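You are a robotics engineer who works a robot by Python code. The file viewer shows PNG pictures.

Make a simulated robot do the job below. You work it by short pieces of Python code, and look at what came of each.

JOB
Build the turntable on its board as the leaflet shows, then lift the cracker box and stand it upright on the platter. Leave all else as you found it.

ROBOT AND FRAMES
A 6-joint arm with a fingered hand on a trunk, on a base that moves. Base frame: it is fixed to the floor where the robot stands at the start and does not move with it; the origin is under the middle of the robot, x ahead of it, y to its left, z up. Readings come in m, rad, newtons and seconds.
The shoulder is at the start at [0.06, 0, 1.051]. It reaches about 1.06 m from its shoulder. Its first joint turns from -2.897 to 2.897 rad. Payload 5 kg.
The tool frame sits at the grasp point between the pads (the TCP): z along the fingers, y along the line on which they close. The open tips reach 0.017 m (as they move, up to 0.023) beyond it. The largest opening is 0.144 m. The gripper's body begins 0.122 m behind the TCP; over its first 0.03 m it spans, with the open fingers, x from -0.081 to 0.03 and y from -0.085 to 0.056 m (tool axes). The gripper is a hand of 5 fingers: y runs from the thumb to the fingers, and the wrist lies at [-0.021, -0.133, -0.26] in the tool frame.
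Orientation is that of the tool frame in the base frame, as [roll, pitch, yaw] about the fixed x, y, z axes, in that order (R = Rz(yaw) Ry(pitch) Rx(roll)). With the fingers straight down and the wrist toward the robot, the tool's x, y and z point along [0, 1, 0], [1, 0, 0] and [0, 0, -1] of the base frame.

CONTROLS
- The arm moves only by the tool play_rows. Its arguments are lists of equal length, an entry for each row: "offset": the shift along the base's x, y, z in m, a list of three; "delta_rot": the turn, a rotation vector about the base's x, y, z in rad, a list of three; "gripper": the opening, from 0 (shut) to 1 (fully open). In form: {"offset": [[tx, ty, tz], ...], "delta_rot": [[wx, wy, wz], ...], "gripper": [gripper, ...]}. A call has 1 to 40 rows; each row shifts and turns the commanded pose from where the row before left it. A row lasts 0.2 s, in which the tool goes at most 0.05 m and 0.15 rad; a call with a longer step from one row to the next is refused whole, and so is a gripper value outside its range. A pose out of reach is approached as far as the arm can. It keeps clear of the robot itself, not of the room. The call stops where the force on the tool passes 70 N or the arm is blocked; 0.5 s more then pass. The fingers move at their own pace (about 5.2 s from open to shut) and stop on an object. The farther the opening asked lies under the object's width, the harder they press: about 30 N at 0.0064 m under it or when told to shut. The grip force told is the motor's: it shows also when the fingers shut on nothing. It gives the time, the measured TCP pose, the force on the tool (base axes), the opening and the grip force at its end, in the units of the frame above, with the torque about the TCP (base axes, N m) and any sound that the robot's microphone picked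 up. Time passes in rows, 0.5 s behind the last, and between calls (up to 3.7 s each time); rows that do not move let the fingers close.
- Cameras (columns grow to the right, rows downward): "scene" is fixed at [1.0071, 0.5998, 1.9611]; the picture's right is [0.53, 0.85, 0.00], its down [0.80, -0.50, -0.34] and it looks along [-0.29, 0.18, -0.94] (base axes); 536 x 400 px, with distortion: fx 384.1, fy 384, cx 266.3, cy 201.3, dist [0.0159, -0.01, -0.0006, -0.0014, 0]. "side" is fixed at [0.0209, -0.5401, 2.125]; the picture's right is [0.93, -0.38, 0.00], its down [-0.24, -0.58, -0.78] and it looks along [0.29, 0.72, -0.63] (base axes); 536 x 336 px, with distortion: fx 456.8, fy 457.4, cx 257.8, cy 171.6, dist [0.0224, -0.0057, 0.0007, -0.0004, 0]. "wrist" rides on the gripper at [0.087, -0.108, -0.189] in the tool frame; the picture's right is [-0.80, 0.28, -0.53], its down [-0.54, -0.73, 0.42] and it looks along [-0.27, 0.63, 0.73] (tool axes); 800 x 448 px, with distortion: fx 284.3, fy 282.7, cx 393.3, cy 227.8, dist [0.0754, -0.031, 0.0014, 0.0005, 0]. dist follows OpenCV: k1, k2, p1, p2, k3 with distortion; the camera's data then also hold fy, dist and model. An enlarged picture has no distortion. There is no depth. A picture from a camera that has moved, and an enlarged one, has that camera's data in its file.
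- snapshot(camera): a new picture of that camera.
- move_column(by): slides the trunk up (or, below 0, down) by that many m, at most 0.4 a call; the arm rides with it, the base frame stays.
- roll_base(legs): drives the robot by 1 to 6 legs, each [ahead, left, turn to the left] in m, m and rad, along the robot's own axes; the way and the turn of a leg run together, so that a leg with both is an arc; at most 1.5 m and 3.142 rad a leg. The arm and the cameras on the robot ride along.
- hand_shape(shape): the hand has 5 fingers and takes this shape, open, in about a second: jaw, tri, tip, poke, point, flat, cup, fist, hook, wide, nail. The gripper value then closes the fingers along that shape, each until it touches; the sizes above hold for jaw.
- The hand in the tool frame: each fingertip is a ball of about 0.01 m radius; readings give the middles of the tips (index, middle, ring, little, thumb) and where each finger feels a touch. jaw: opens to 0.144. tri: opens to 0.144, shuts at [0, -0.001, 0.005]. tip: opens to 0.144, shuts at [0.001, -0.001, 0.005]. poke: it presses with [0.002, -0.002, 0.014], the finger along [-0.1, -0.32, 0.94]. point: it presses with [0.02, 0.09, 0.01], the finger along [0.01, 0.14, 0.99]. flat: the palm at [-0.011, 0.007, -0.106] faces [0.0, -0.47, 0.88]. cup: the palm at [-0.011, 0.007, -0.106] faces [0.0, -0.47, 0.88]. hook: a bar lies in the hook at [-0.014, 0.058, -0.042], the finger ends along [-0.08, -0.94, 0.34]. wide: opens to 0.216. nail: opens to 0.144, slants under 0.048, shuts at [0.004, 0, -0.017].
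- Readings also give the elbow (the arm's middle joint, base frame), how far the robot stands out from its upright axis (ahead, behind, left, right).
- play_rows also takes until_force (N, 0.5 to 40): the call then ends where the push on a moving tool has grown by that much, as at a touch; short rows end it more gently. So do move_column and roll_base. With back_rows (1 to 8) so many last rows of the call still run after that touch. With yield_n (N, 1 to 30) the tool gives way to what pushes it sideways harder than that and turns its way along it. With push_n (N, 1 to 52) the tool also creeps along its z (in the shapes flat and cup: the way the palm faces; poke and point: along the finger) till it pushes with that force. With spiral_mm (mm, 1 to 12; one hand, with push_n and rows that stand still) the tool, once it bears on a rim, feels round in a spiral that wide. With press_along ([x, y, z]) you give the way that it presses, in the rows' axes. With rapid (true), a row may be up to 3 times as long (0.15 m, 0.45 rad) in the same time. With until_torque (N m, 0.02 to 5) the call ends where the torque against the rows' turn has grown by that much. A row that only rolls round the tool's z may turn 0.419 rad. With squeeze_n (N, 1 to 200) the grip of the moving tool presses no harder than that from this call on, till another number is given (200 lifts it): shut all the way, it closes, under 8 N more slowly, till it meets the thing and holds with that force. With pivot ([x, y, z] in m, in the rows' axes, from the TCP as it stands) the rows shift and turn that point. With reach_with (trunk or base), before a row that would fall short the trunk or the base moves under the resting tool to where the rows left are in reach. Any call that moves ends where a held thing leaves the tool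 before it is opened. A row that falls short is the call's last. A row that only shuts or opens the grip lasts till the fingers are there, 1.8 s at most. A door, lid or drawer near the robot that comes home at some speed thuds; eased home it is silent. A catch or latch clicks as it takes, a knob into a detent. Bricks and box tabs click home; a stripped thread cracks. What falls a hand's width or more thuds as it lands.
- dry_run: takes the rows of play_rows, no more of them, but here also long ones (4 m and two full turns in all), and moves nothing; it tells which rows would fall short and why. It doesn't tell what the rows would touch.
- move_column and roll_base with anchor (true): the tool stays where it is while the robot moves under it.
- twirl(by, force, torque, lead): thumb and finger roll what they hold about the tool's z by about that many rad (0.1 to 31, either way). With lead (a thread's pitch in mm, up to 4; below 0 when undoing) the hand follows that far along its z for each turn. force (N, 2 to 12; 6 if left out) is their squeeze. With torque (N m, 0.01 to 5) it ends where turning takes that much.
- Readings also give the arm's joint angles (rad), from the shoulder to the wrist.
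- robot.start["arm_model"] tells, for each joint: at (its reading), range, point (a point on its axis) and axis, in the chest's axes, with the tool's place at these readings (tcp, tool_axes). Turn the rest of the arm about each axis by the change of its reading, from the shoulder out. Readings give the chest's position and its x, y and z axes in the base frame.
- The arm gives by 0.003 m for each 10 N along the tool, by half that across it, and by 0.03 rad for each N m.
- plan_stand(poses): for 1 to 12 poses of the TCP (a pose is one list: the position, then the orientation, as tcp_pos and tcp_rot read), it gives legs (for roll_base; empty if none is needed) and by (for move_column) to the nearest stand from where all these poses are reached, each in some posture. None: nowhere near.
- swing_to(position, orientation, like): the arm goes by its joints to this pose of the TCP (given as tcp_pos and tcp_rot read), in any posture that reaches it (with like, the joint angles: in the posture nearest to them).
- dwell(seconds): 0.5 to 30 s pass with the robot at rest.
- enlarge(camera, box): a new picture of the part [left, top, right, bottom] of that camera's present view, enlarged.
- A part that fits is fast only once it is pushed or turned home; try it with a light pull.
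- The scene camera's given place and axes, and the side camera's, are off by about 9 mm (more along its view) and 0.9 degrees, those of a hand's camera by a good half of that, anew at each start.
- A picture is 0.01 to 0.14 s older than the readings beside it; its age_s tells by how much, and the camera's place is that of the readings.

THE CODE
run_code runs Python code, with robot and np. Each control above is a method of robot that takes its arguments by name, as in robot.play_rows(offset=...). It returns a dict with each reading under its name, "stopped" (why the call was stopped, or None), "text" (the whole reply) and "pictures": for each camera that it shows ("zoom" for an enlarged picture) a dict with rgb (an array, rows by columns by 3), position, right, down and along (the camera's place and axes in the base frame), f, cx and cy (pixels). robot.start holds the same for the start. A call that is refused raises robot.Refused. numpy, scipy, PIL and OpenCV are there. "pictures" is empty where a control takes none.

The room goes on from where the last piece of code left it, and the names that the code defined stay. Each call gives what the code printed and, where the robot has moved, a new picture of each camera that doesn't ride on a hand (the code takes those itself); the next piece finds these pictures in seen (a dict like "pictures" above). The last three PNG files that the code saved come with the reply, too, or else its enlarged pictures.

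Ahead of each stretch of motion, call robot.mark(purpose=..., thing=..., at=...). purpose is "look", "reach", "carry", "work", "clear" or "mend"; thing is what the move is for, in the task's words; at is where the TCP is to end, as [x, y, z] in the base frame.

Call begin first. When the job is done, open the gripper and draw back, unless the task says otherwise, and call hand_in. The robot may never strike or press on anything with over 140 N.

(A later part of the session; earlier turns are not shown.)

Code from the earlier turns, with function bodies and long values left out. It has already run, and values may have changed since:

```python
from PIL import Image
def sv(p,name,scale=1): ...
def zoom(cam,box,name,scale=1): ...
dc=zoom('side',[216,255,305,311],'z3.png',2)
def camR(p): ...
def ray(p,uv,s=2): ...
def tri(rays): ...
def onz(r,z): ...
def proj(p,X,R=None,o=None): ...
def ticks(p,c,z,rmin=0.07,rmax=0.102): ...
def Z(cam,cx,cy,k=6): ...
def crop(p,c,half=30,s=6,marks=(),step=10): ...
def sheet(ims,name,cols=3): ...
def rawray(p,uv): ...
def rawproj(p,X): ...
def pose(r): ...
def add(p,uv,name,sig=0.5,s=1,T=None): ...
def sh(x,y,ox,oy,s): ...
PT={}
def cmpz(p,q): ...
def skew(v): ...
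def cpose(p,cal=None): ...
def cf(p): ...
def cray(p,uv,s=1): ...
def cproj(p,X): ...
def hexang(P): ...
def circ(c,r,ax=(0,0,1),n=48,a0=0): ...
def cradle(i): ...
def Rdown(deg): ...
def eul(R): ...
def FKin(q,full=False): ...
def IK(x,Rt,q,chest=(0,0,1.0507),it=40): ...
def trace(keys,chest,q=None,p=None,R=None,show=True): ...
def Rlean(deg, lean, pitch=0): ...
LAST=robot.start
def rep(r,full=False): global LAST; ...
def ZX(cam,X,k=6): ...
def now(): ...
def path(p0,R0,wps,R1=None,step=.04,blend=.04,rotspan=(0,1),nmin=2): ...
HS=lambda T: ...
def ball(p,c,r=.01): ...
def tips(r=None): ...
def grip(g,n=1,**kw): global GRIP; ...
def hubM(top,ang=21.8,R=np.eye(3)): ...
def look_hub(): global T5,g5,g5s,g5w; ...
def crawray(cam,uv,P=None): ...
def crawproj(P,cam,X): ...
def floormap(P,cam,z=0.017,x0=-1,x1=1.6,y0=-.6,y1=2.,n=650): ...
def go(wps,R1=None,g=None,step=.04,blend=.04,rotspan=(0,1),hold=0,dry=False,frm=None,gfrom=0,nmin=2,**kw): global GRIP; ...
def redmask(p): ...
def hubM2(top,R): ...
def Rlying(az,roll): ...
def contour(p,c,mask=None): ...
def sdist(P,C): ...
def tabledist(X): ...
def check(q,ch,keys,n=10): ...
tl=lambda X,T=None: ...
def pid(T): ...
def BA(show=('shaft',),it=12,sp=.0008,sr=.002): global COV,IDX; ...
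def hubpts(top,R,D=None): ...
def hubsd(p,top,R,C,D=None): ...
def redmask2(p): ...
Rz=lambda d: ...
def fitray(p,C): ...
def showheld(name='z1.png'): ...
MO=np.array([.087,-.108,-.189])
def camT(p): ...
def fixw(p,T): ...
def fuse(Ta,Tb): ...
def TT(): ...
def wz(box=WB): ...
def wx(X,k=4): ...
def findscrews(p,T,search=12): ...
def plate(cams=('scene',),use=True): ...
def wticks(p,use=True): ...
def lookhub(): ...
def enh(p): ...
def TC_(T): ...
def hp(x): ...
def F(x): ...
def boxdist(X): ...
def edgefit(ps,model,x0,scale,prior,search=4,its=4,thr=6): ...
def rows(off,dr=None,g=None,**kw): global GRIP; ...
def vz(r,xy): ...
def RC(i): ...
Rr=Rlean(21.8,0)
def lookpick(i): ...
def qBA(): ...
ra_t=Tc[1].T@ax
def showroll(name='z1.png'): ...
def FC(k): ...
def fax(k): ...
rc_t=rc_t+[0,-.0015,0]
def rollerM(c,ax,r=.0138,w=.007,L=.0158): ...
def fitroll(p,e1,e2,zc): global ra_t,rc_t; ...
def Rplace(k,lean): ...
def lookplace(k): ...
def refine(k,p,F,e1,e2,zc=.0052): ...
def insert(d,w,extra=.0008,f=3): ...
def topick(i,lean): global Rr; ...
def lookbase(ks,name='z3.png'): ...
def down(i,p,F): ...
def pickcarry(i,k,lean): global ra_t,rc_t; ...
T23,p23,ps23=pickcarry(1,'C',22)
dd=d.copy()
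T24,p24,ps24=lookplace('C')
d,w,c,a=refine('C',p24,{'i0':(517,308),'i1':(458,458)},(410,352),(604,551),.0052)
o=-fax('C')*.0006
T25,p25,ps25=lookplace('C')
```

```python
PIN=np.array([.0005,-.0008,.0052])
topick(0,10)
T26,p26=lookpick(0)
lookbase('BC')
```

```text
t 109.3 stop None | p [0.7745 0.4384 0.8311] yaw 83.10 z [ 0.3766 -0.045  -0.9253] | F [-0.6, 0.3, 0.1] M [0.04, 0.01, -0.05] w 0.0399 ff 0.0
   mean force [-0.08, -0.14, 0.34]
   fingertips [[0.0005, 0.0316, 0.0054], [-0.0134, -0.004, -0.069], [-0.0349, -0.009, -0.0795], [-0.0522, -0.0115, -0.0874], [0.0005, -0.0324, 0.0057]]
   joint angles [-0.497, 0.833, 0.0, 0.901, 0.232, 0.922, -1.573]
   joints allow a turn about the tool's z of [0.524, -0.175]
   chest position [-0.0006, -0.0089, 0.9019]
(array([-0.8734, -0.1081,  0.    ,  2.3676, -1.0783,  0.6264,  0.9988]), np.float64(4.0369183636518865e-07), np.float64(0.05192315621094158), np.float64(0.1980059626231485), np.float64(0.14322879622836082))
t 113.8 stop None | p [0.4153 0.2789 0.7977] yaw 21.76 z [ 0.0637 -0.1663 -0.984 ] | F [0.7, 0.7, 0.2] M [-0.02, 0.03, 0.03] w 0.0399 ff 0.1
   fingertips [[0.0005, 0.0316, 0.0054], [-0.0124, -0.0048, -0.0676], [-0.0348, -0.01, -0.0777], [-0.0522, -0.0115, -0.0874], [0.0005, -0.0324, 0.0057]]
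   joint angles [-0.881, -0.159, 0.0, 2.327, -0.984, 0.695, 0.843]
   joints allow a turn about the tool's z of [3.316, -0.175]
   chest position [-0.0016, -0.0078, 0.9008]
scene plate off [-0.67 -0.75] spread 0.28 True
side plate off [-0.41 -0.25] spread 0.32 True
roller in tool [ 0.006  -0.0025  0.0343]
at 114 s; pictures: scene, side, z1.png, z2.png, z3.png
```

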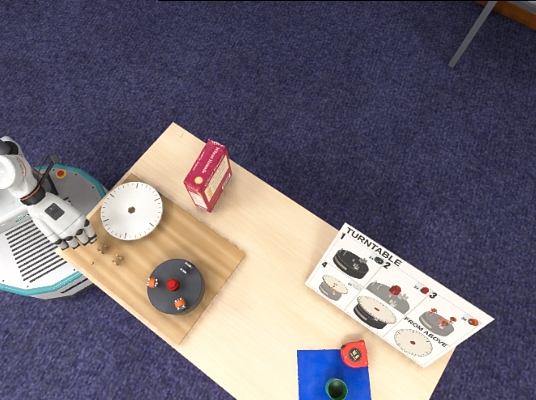

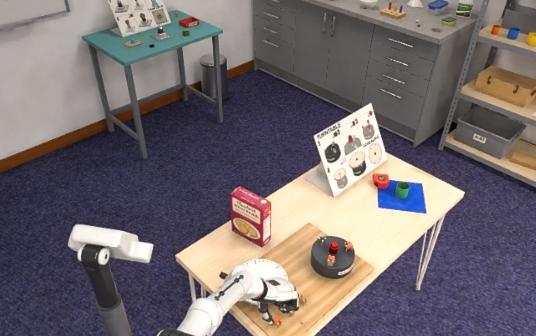

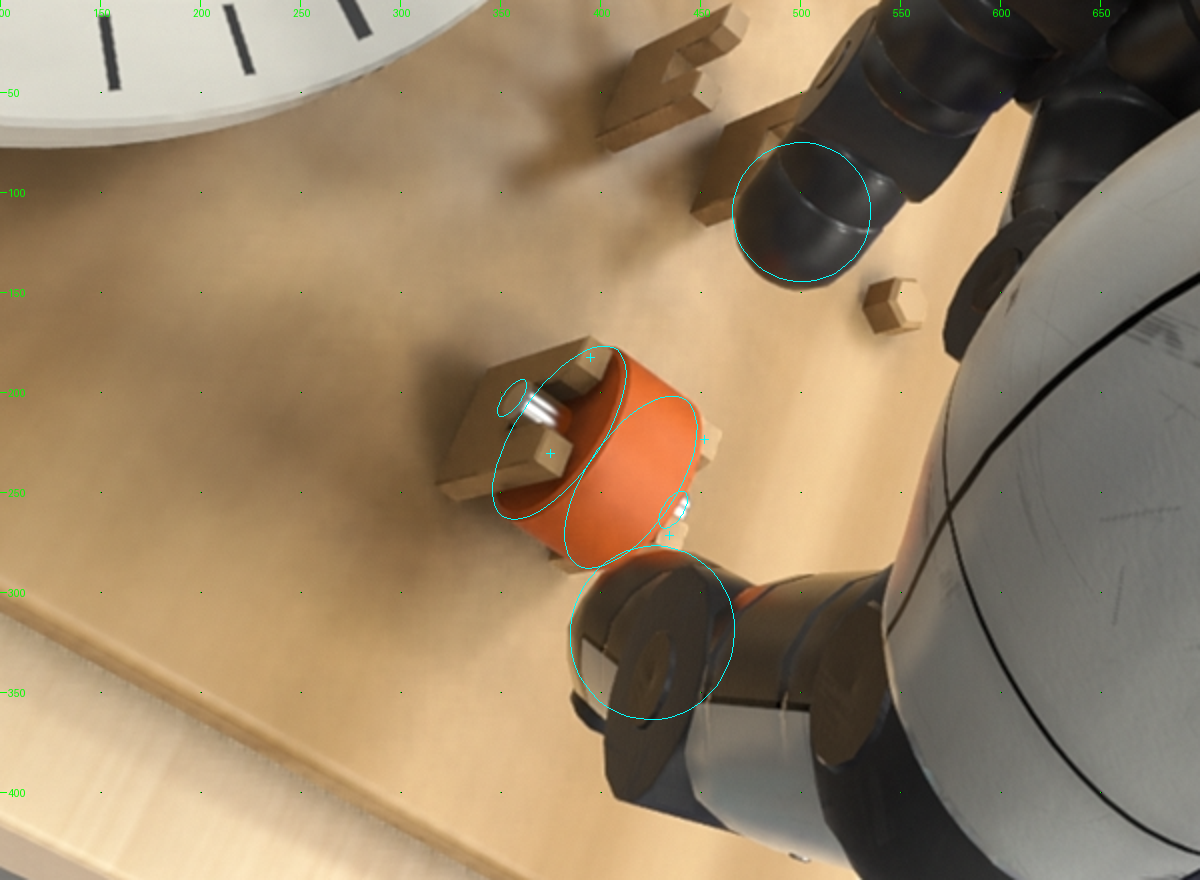

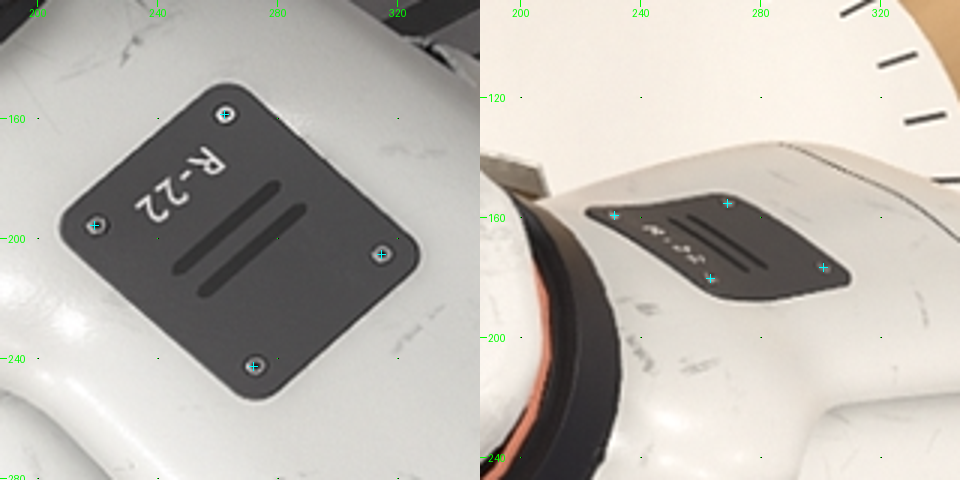

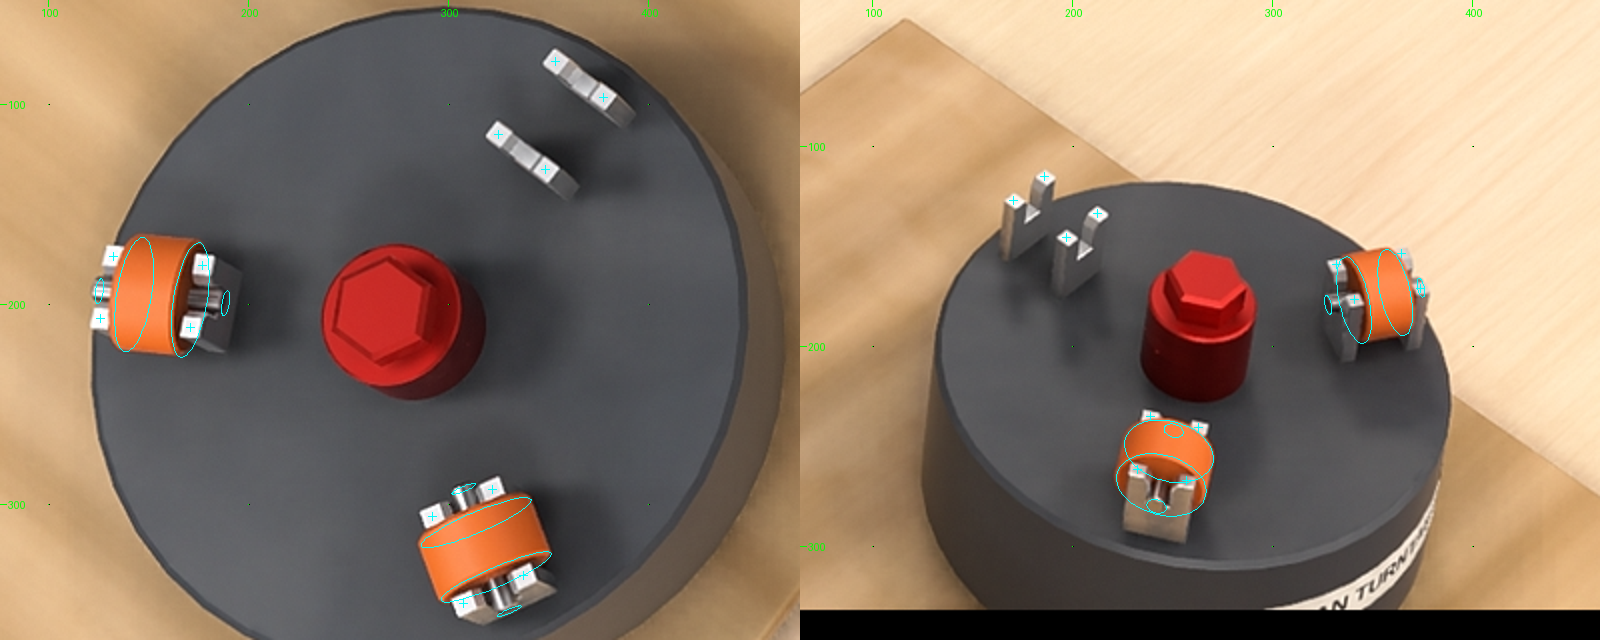

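```python
T27,p27=down(0,p26,{'fp':(593,357),'fm':(552,453),'np':(706,440)})
print(boxdist(FC('A')+[0,0,.005]+Rr@MO))
```

```text
rms 0.3551519836119205 step 4.389979026472998e-14
shaft [0.7163 0.4462 0.8249] [0.0004 0.0003 0.0007] PE [-0.3  0.   0.2  0.6  0.2 -0.1]
[ 0.0058 -0.0021  0.0346]
t 114.9 stop None | p [0.4119 0.2775 0.7679] yaw 21.79 z [ 0.0659 -0.1633 -0.9844] | F [-0.2, 0.5, 0.1] M [-0.05, 0.03, -0.01] w 0.0373 ff 0.0
   fingertips [[-0.0003, 0.0297, 0.0068], [-0.0124, -0.0048, -0.0676], [-0.0348, -0.01, -0.0777], [-0.0522, -0.0115, -0.0874], [-0.0001, -0.0311, 0.0057]]
   joint angles [-0.885, -0.115, 0.0, 2.372, -1.075, 0.625, 0.995]
   joints allow a turn about the tool's z of [3.316, -0.175]
   chest position [-0.0016, -0.0078, 0.9009]
scene plate off [0.41 0.34] spread 0.21 True
side plate off [ 0.98 -1.63] spread 0.54 True
roller in tool [0.0002 0.0009 0.0046]
[0.0924]
at 115 s; pictures: scene, side, z1.png, z2.png
```

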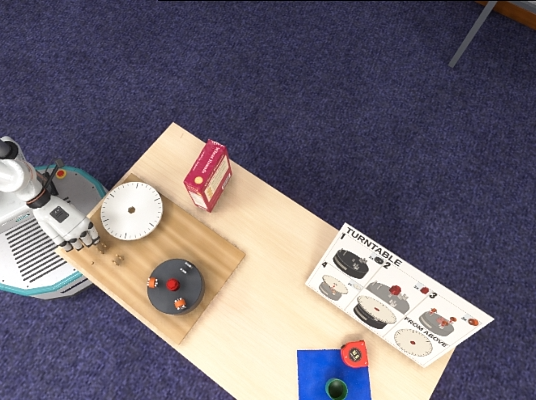

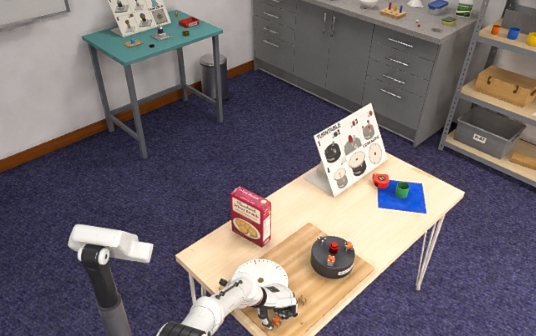

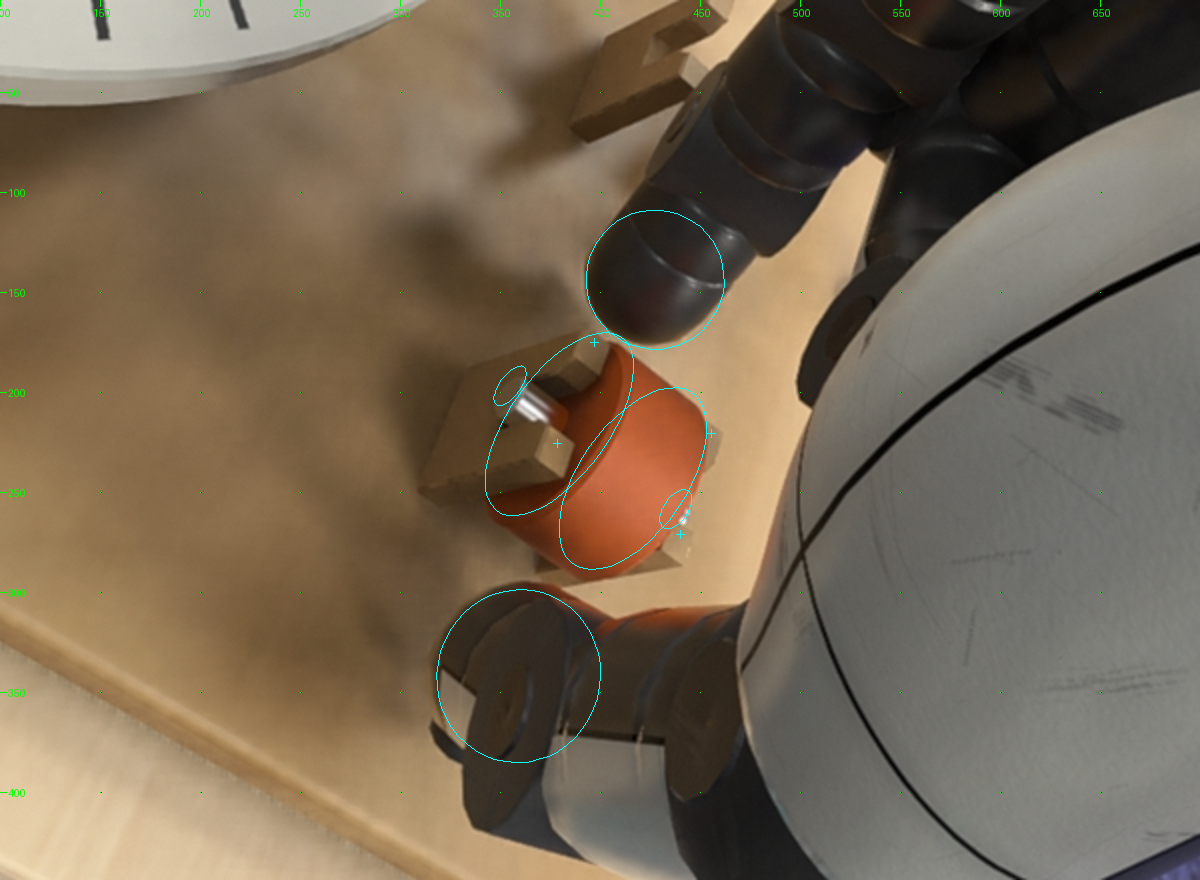

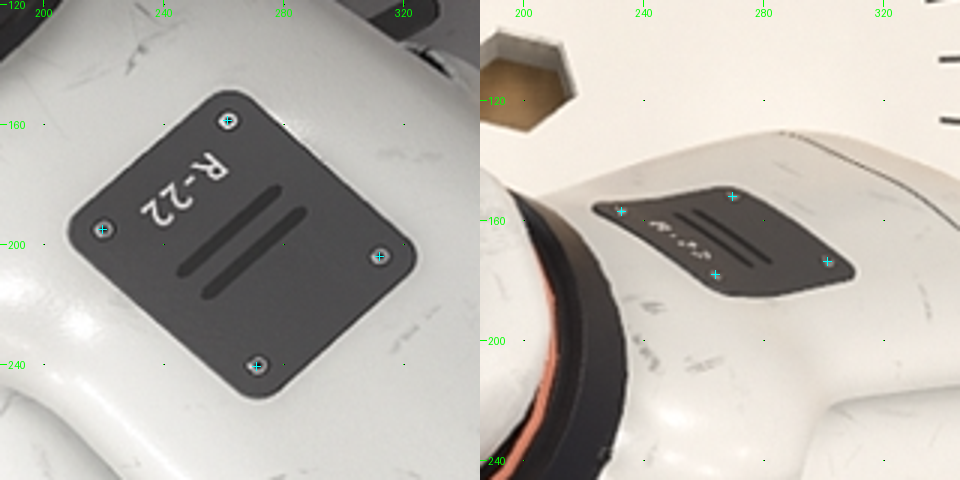

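```python
for k,q in {'fp':(591,350),'fm':(554,450),'nm':(677,543)}.items(): add(p27,sh(*q,100,4,2),f'cr0{k}',1.2)
T28,p28,ps28=pickcarry(0,'A',10)
```

```text
t 116.4 stop None | p [0.4121 0.2773 0.7682] yaw 21.75 z [ 0.0669 -0.1608 -0.9847] | F [2.8, 1.2, 0.2] M [0.03, -0.03, -0.04] w 0.0197 ff 4.5
   mean force [1.16, 0.45, 0.15]
   fingertips [[-0.0003, 0.0202, 0.0071], [-0.0122, -0.0052, -0.0766], [-0.0352, -0.0087, -0.0872], [-0.0516, -0.009, -0.0964], [0.0, -0.0225, 0.0041]]
   touch [[-0.0002, 0.0125, 0.006], None, None, None, [0.0003, -0.0139, 0.0046]]
   joint angles [-0.885, -0.117, 0.0, 2.372, -1.077, 0.625, 0.998]
   joints allow a turn about the tool's z of [3.316, -0.175]
   chest position [-0.0015, -0.0078, 0.9008]
touch mid [-0.0002 -0.0016  0.0007] [-0.0005  0.0264  0.0014]
(array([-0.7706,  0.8222,  0.    ,  0.831 , -0.7609,  1.137 ,  0.1805]), np.float64(8.757329341341485e-06), np.float64(0.047803798100673915), np.float64(0.20576287314933417), np.float64(0.15506827881451202))
t 121.7 stop None | p [0.694  0.5016 0.8598] yaw 21.75 z [ 0.0669 -0.1608 -0.9847] | F [0.0, -0.3, 0.4] M [-0.03, 0.01, -0.01] w 0.0193 ff 3.8
   fingertips [[0.0001, 0.0197, 0.0062], [-0.012, -0.0055, -0.0783], [-0.036, -0.0068, -0.0903], [-0.0522, -0.009, -0.0977], [0.001, -0.0235, 0.0038]]
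   touch [[0.0001, 0.0118, 0.0051], None, None, None, [0.0, -0.0151, 0.0053]]
   joint angles [-0.784, 0.81, 0.0, 0.843, -0.757, 1.129, 0.187]
   joints allow a turn about the tool's z of [0.524, -0.873]
   chest position [0.0012, -0.0076, 0.9006]
{'i0': array([617., 580.]), 'i1': array([666., 439.]), 'o0': array([441., 460.]), 'o1': array([500., 316.]), 'hub': array([1085.,  733.])}
scene plate off [-0.79 -2.78] spread 0.37 True
at 122 s; pictures: scene, side, z1.png, z2.png
```

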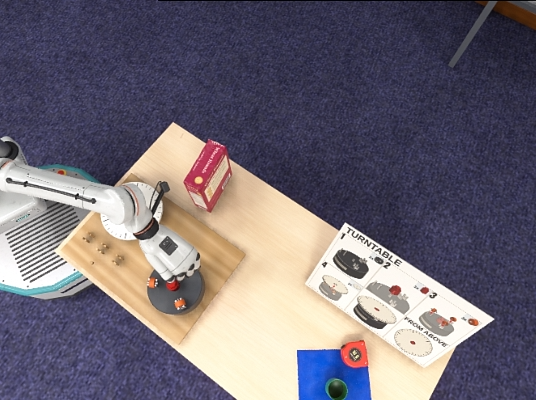

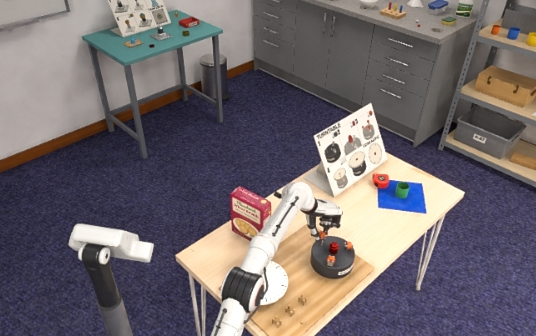

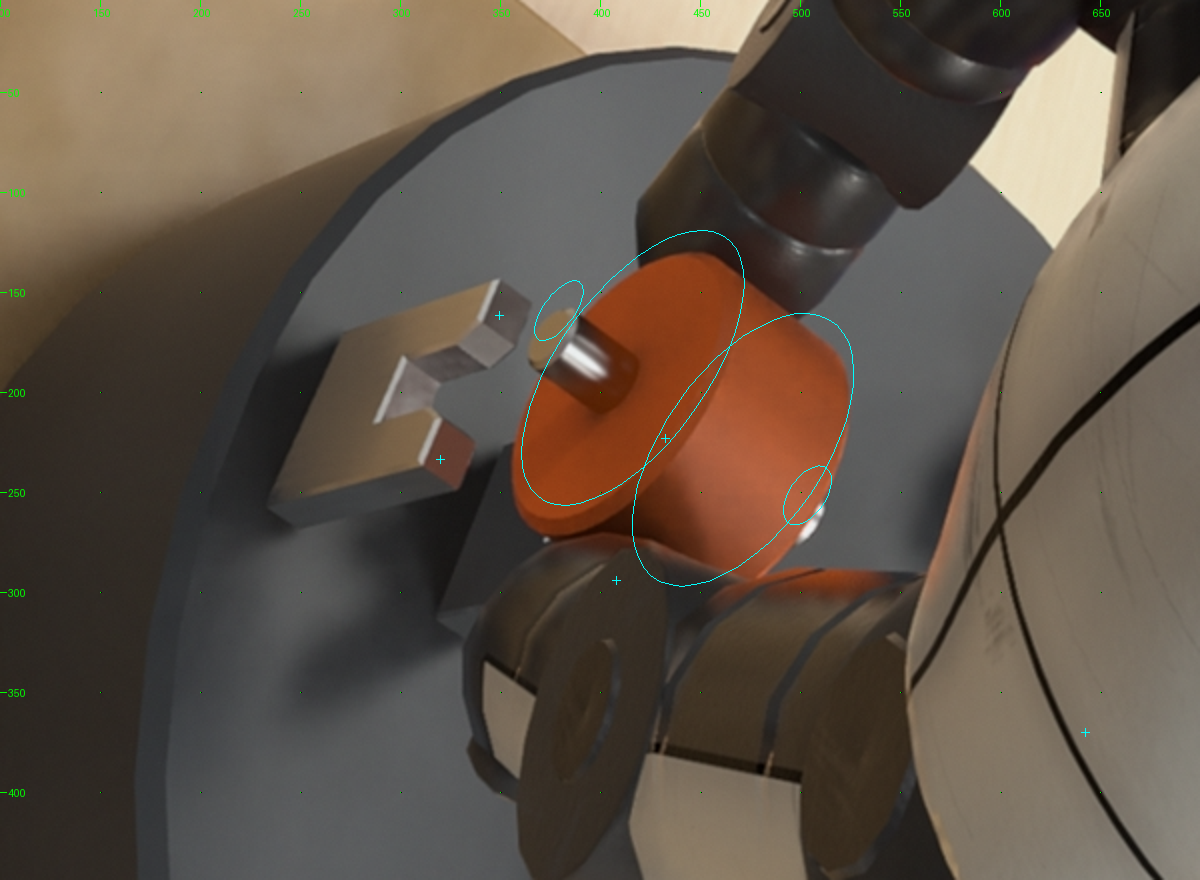

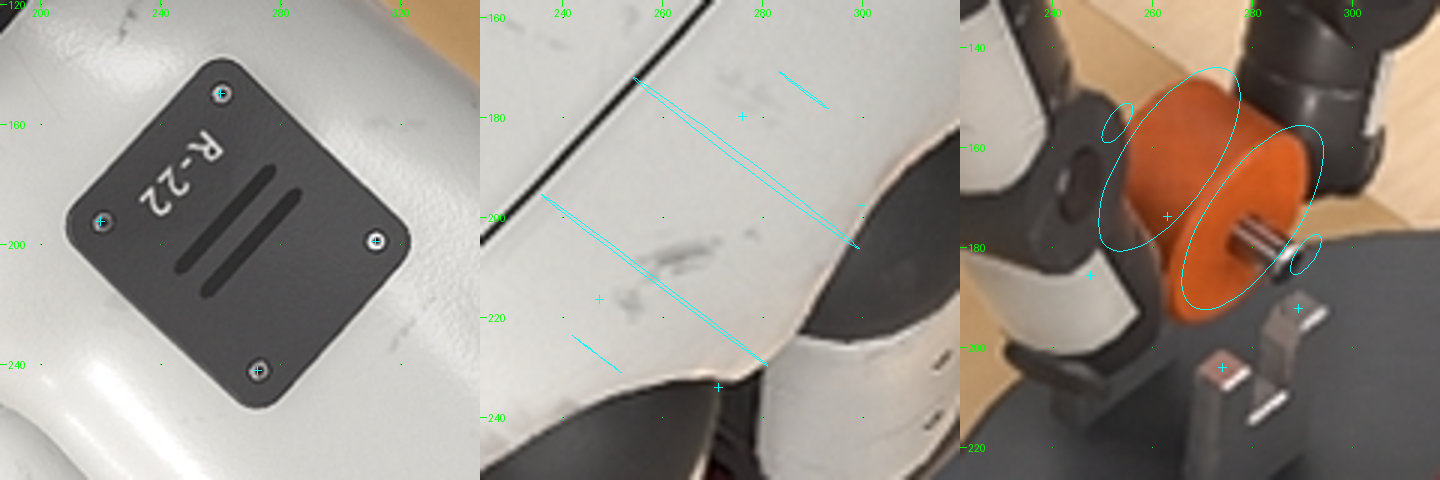

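```python
d,w,c,a=refine('A',p28,{'o0':(446,453),'o1':(504,314)},(552,339),(800,519),.0052)
q=ps28[1]
sheet([crop(p28,(440,214),(110,110),3,[cproj(p28,m) for m in rollerM(T28[0]+T28[1]@rc_t,T28[1]@ra_t,.014)],50),crop(q,cproj(q,c-[0,0,.01])[0],47,7,[cproj(q,m) for m in rollerM(c,a)],20)],'z1.png')
```

```text
rms 0.35529258941146924 step 6.527513229563829e-14
shaft [0.7163 0.4462 0.8249] [0.0004 0.0003 0.0007] PE [-0.9  0.2  0.3 -0.5 -0.5 -0. ]
[-0.0003 -0.0013  0.0053] [ 0.9836 -0.0095 -0.1804] [-0.3 -0.4  0.3  0.4  0.1 -0.1  0.4 -0.6]
off along axle 0.08 across -2.09 z 27.4 mm turn deg [-0.3979 -0.1592 -0.4491]
at 122 s; pictures: z1.png
```

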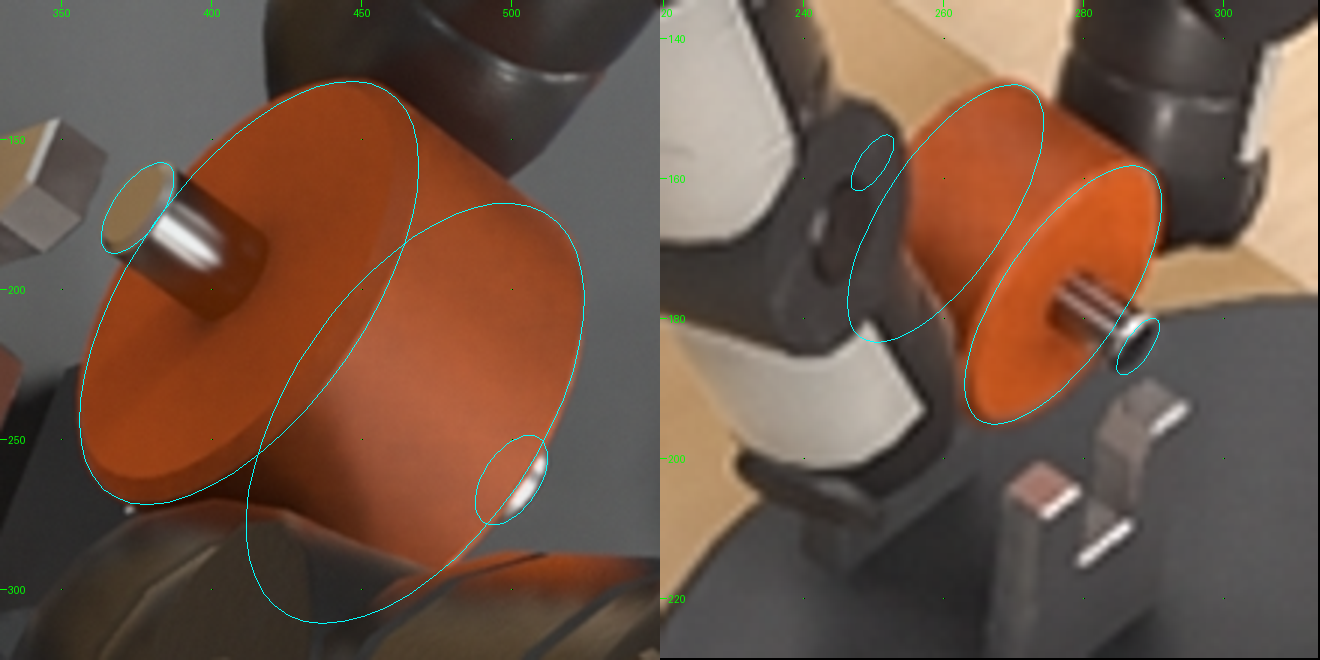

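```python
insert(d,w*.8,extra=.0003,f=3.5)
T29,p29,ps29=lookplace('A');print(T29[0]+T29[1]@rc_t-FC('A'))
```

```text
t 125.0 stop stopped in row 11: the force on the tool changed by as much as was asked; the commanded pose now lies on the row's line, as far along as the tool got | p [0.694  0.5043 0.8335] yaw 21.37 z [ 0.0638 -0.1673 -0.9838] | F [-0.3, -0.6, 1.3] M [-0.01, 0.03, -0.06] w 0.0192 ff 4.5
   fingertips [[0.0001, 0.0197, 0.0062], [-0.012, -0.0055, -0.0783], [-0.036, -0.0068, -0.0903], [-0.0522, -0.009, -0.0977], [0.001, -0.0235, 0.0038]]
   touch [[-0.0004, 0.0121, 0.0056], None, None, None, [-0.0003, -0.0155, 0.0054]]
   joint angles [-0.785, 0.833, 0.0, 0.869, -0.763, 1.087, 0.23]
   joints allow a turn about the tool's z of [0.524, -0.873]
   chest position [0.0011, -0.0077, 0.9005]
   stopped in row 11 the force on the tool changed by as much as was asked; the commanded pose now lies on the row's line, as far along as the tool got
{'i0': array([626., 596.]), 'i1': array([671., 444.]), 'o0': array([444., 465.]), 'o1': array([499., 312.]), 'hub': array([1116.,  759.])}
scene plate off [-0.19  1.44] spread 0.37 True
[-0.0003  0.0006  0.0006]
at 125 s; pictures: scene, side, z1.png, z2.png
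```

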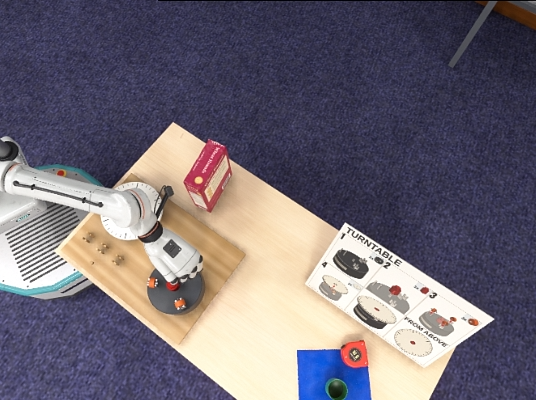

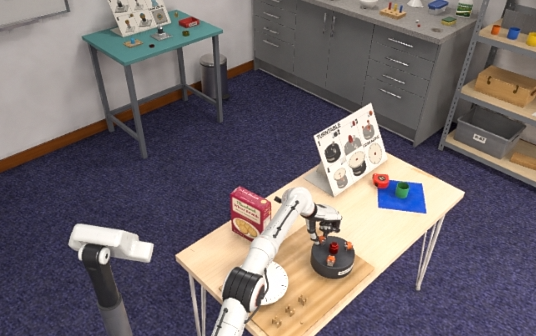

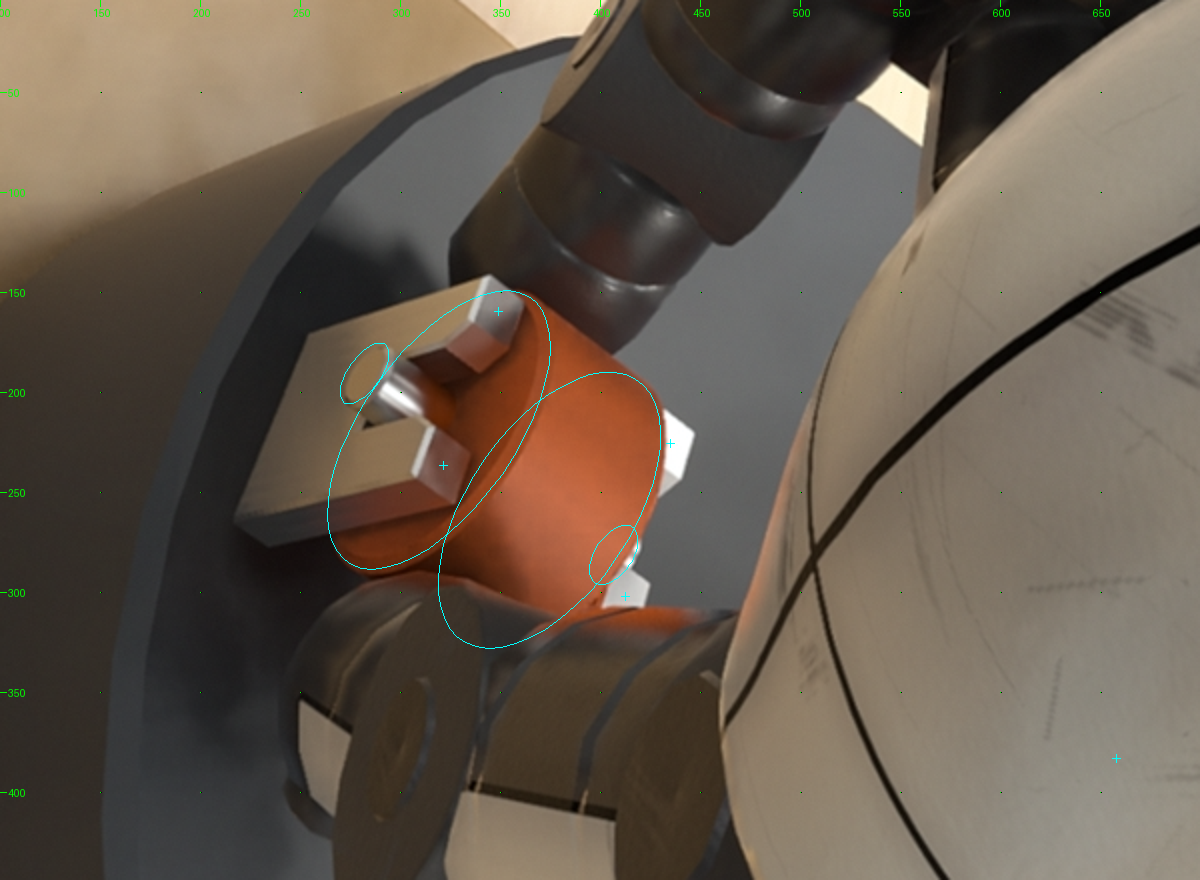

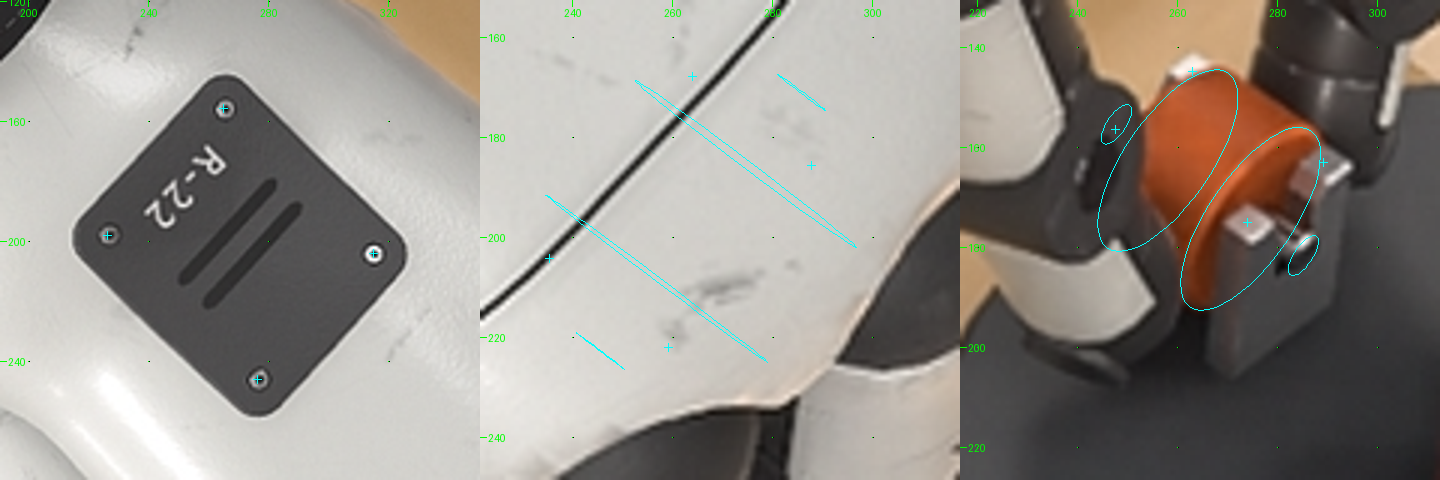

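```python
TK=np.array([PT[f'tick{i}'] for i in range(36)]);PC=TK.mean(0);print(PC)
p=TT()[0];robot.mark(purpose='clear',thing='roller',at=(p+[0,0,.05]).tolist())
grip(.29,1);assert LAST['grip_width']>.034
robot.mark(purpose='reach',thing='platter',at=(PC-[0,0,.027]).tolist())
Rw=Rdown(21.8);hv=np.r_[PC[:2],.825]+Rw[:,0]*.004
go([p+[0,0,.055],[hv[0]+.06,hv[1]+.01,.875],hv],Rw,1.,frm=TT(),rotspan=(.12,.88),blend=.025,gfrom=3)
rep(robot.hand_shape(shape='wide'));GRIP=1.
T30=TT();lookbase('ABC')
v1=ZX('side',T30[0]+[0,0,.05],4.5);v2=ZX('scene',T30[0]+[0,0,.05],3.5)
sheet([Image.fromarray(v['rgb']).resize((1072,int(v['rgb'].shape[0]*2)),Image.LANCZOS) for v in(v1,v2)],'z1.png',1)
sv(robot.snapshot(camera='wrist')['pictures']['wrist'],'z2.png',2)
```

```text
[0.4174 0.4405 0.7853]
t 126.8 stop None | p [0.6937 0.5042 0.8333] yaw 21.37 z [ 0.0638 -0.1673 -0.9838] | F [0.3, -0.6, -0.1] M [0.02, 0.0, 0.0] w 0.0405 ff 0.0
   mean force [0.26, -0.06, 0.54]
   fingertips [[0.0, 0.0308, 0.0064], [-0.0118, -0.0075, -0.0682], [-0.0361, -0.0088, -0.0809], [-0.0524, -0.0106, -0.0886], [0.0008, -0.0325, 0.0046]]
   joint angles [-0.785, 0.829, 0.0, 0.874, -0.763, 1.086, 0.232]
   joints allow a turn about the tool's z of [0.524, -0.873]
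   chest position [0.0012, -0.0075, 0.9005]
t 130.2 stop None | p [0.4173 0.4436 0.8243] yaw 21.84 z [ 0.0043 -0.0037 -1.    ] | F [0.3, 0.6, 0.3] M [-0.01, 0.01, 0.03] w 0.1409 ff 0.1
   fingertips [[0.0004, 0.0792, 0.005], [-0.0125, -0.0056, -0.0669], [-0.0349, -0.0102, -0.0789], [-0.0506, -0.0123, -0.0877], [0.0, -0.0827, 0.0026]]
   joint angles [-1.025, 0.103, 0.0, 1.97, -0.843, 0.726, 0.892]
   joints allow a turn about the tool's z of [2.269, -0.349]
   chest position [-0.0016, -0.0072, 0.9011]
t 131.1 stop None | p [0.4176 0.4436 0.8245] yaw 21.96 z [ 0.0061 -0.0029 -1.    ] | F [0.5, -0.9, 0.5] M [0.03, -0.06, 0.0] w 0.2143 ff 0.0
   fingertips [[0.008, 0.1163, -0.0229], [-0.0163, 0.1146, -0.0223], [-0.0404, 0.1079, -0.0226], [-0.0664, 0.1052, -0.0465], [0.0003, -0.118, -0.0224]]
   joint angles [-1.023, 0.103, 0.0, 1.97, -0.843, 0.723, 0.892]
   chest position [-0.0016, -0.0073, 0.9012]
at 131 s; pictures: scene, side, z3.png, z1.png, z2.png
```

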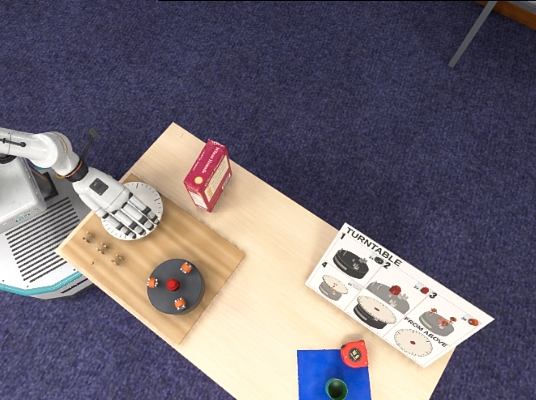

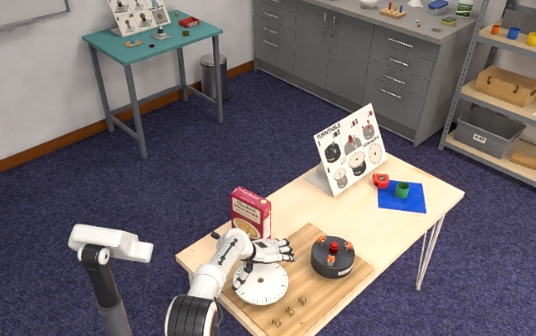

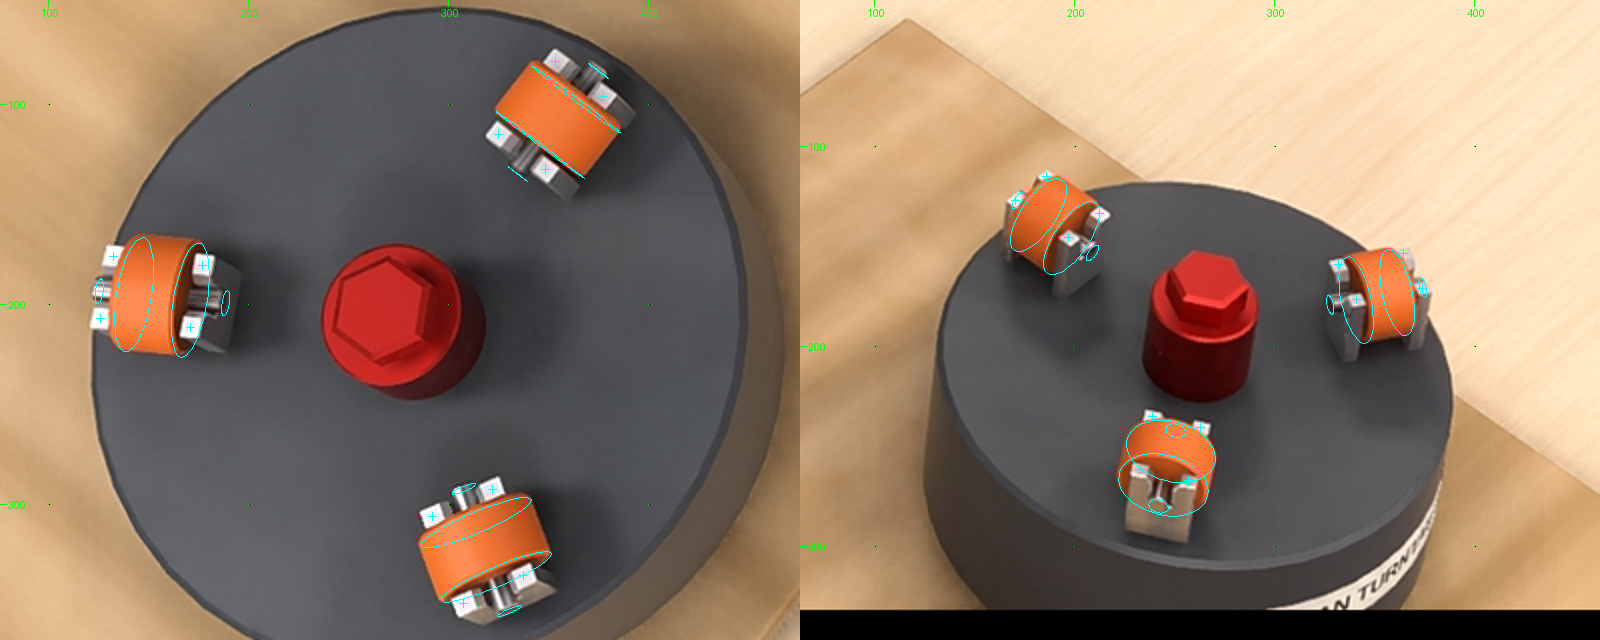

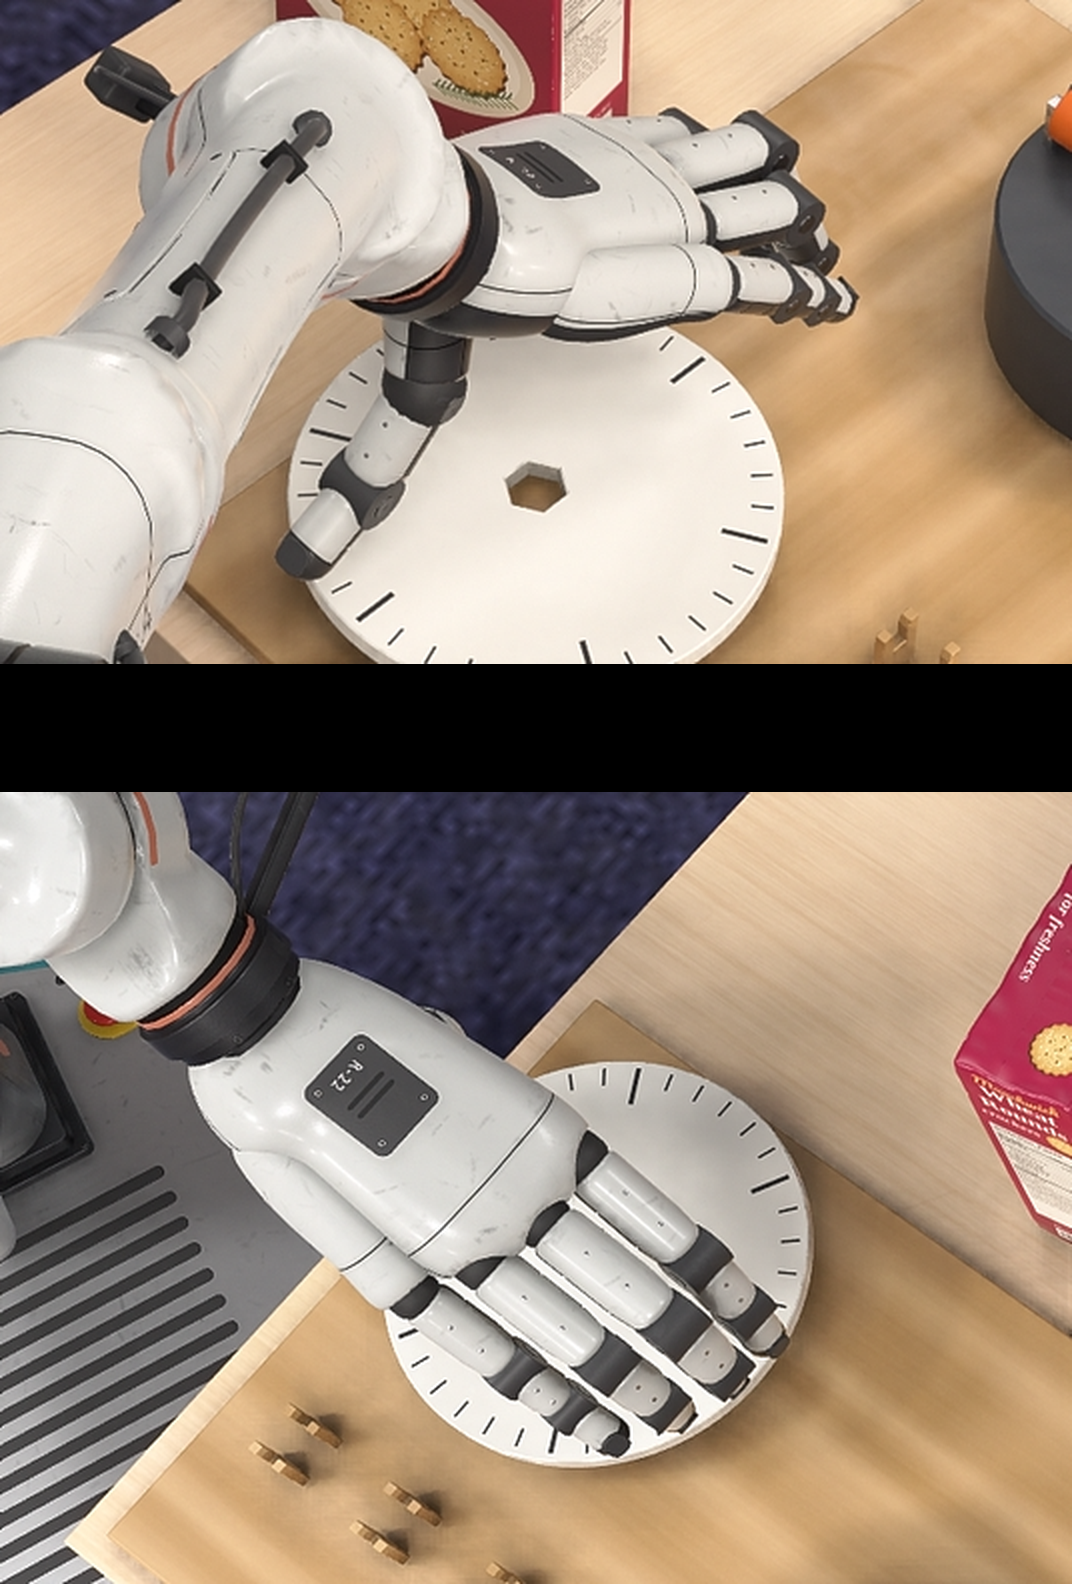

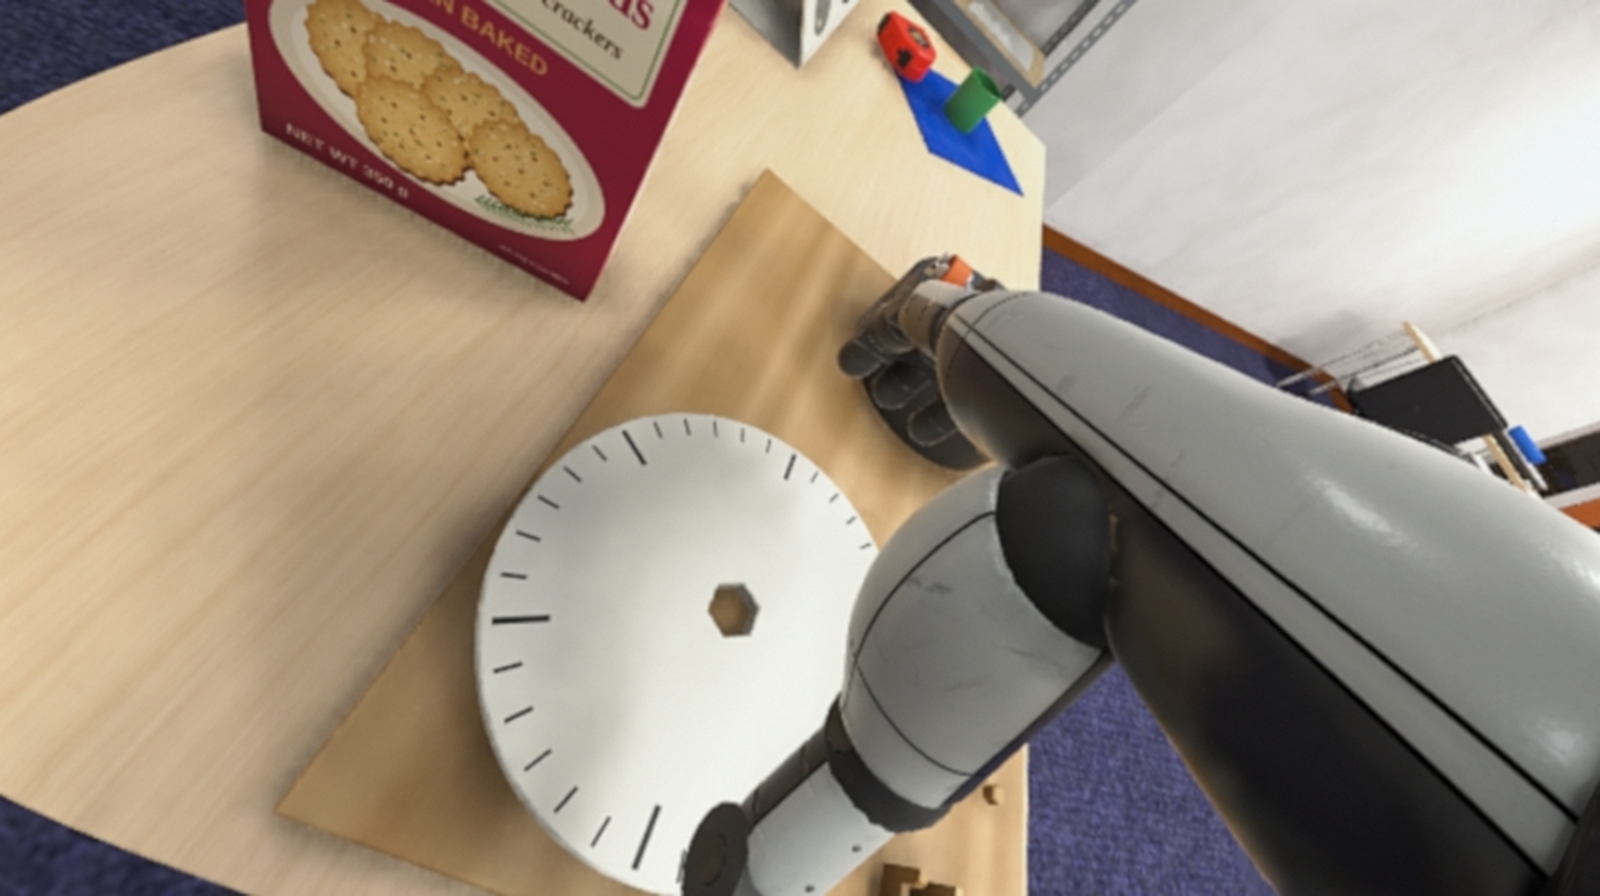

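```python
def onx(p,uv,x,T,s=1):
    o,dd=cray(p,uv,s);o=tl(o,T);dd=T[1].T@dd;return o+dd*((x-o[0])/dd[0])
print('thumb IP',onx(v1,(378,507),-.012,T30,2),'mid PIP',onx(v1,(787,155),-.027,T30,2),'ring PIP',onx(v1,(812,215),-.051,T30,2))
tp=tips()
a1=ZX('side',tp[1]);a2=ZX('scene',tp[1]);a3=wx(tp[1],6);a4=ZX('side',tp[4])
def bright(p,g=.6):
    q=dict(p);q['rgb']=(np.asarray(p['rgb'])/255.)**g*255;return q
sheet([crop(bright(a1),cproj(a1,tp[1]+[0,0,.02])[0],70,5,[ball(a1,t) for t in tp[:4]],20),crop(bright(a2),cproj(a2,tp[1]+[0,0,.02])[0],70,5,[ball(a2,t) for t in tp[:4]],20),crop(bright(a3),(400,224),175,2,[ball(a3,t) for t in tp[:4]],50),crop(bright(a4),cproj(a4,tp[4]+[0,0,.02])[0],70,5,[ball(a4,tp[4])],20)],'z1.png',2)
ims=plate(('scene','side'));g30=wx(PC,1.8);wticks(g30);qBA()
TK=np.array([PT[f'tick{i}'] for i in range(36)]);PC=TK.mean(0)
hw=wx(PC,6)
PR,PTH=.1,.010
hexM=lambda c,r,a=21.8:circ(c,r,n=6,a0=np.radians(a))
e=PC+.1*np.array([-.35,-.93,0])
sheet([crop(hw,cproj(hw,PC)[0],110,3,[cproj(hw,hexM(PC,.0138)),cproj(hw,hexM(PC-[0,0,.001],.013)),cproj(hw,hexM(PC-[0,0,.009],.013))],50),crop(dc,cproj(dc,e)[0],33,10,[cproj(dc,circ(PC-[0,0,z],r,n=200)) for z,r in((0,.099),(.001,.1),(.009,.1))],10)],'z2.png')
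```

```text
thumb IP [-0.012  -0.0929 -0.0358] mid PIP [-0.027   0.1128 -0.088 ] ring PIP [-0.051   0.1021 -0.0805]
scene plate off [1.61 0.05] spread 0.11 True
side plate off [ 0.45 -0.4 ] spread 0.2 True
ticks 20 [0.6757 0.949 ]
rms 0.34689490801166345 step 1.7497063781594064e-14
shaft [0.7163 0.4462 0.8248] [0.0004 0.0003 0.0007] PE [ 0.2  0.5 -0.2  0.1  0.6  0.1]
at 131 s; pictures: z1.png, z2.png
```

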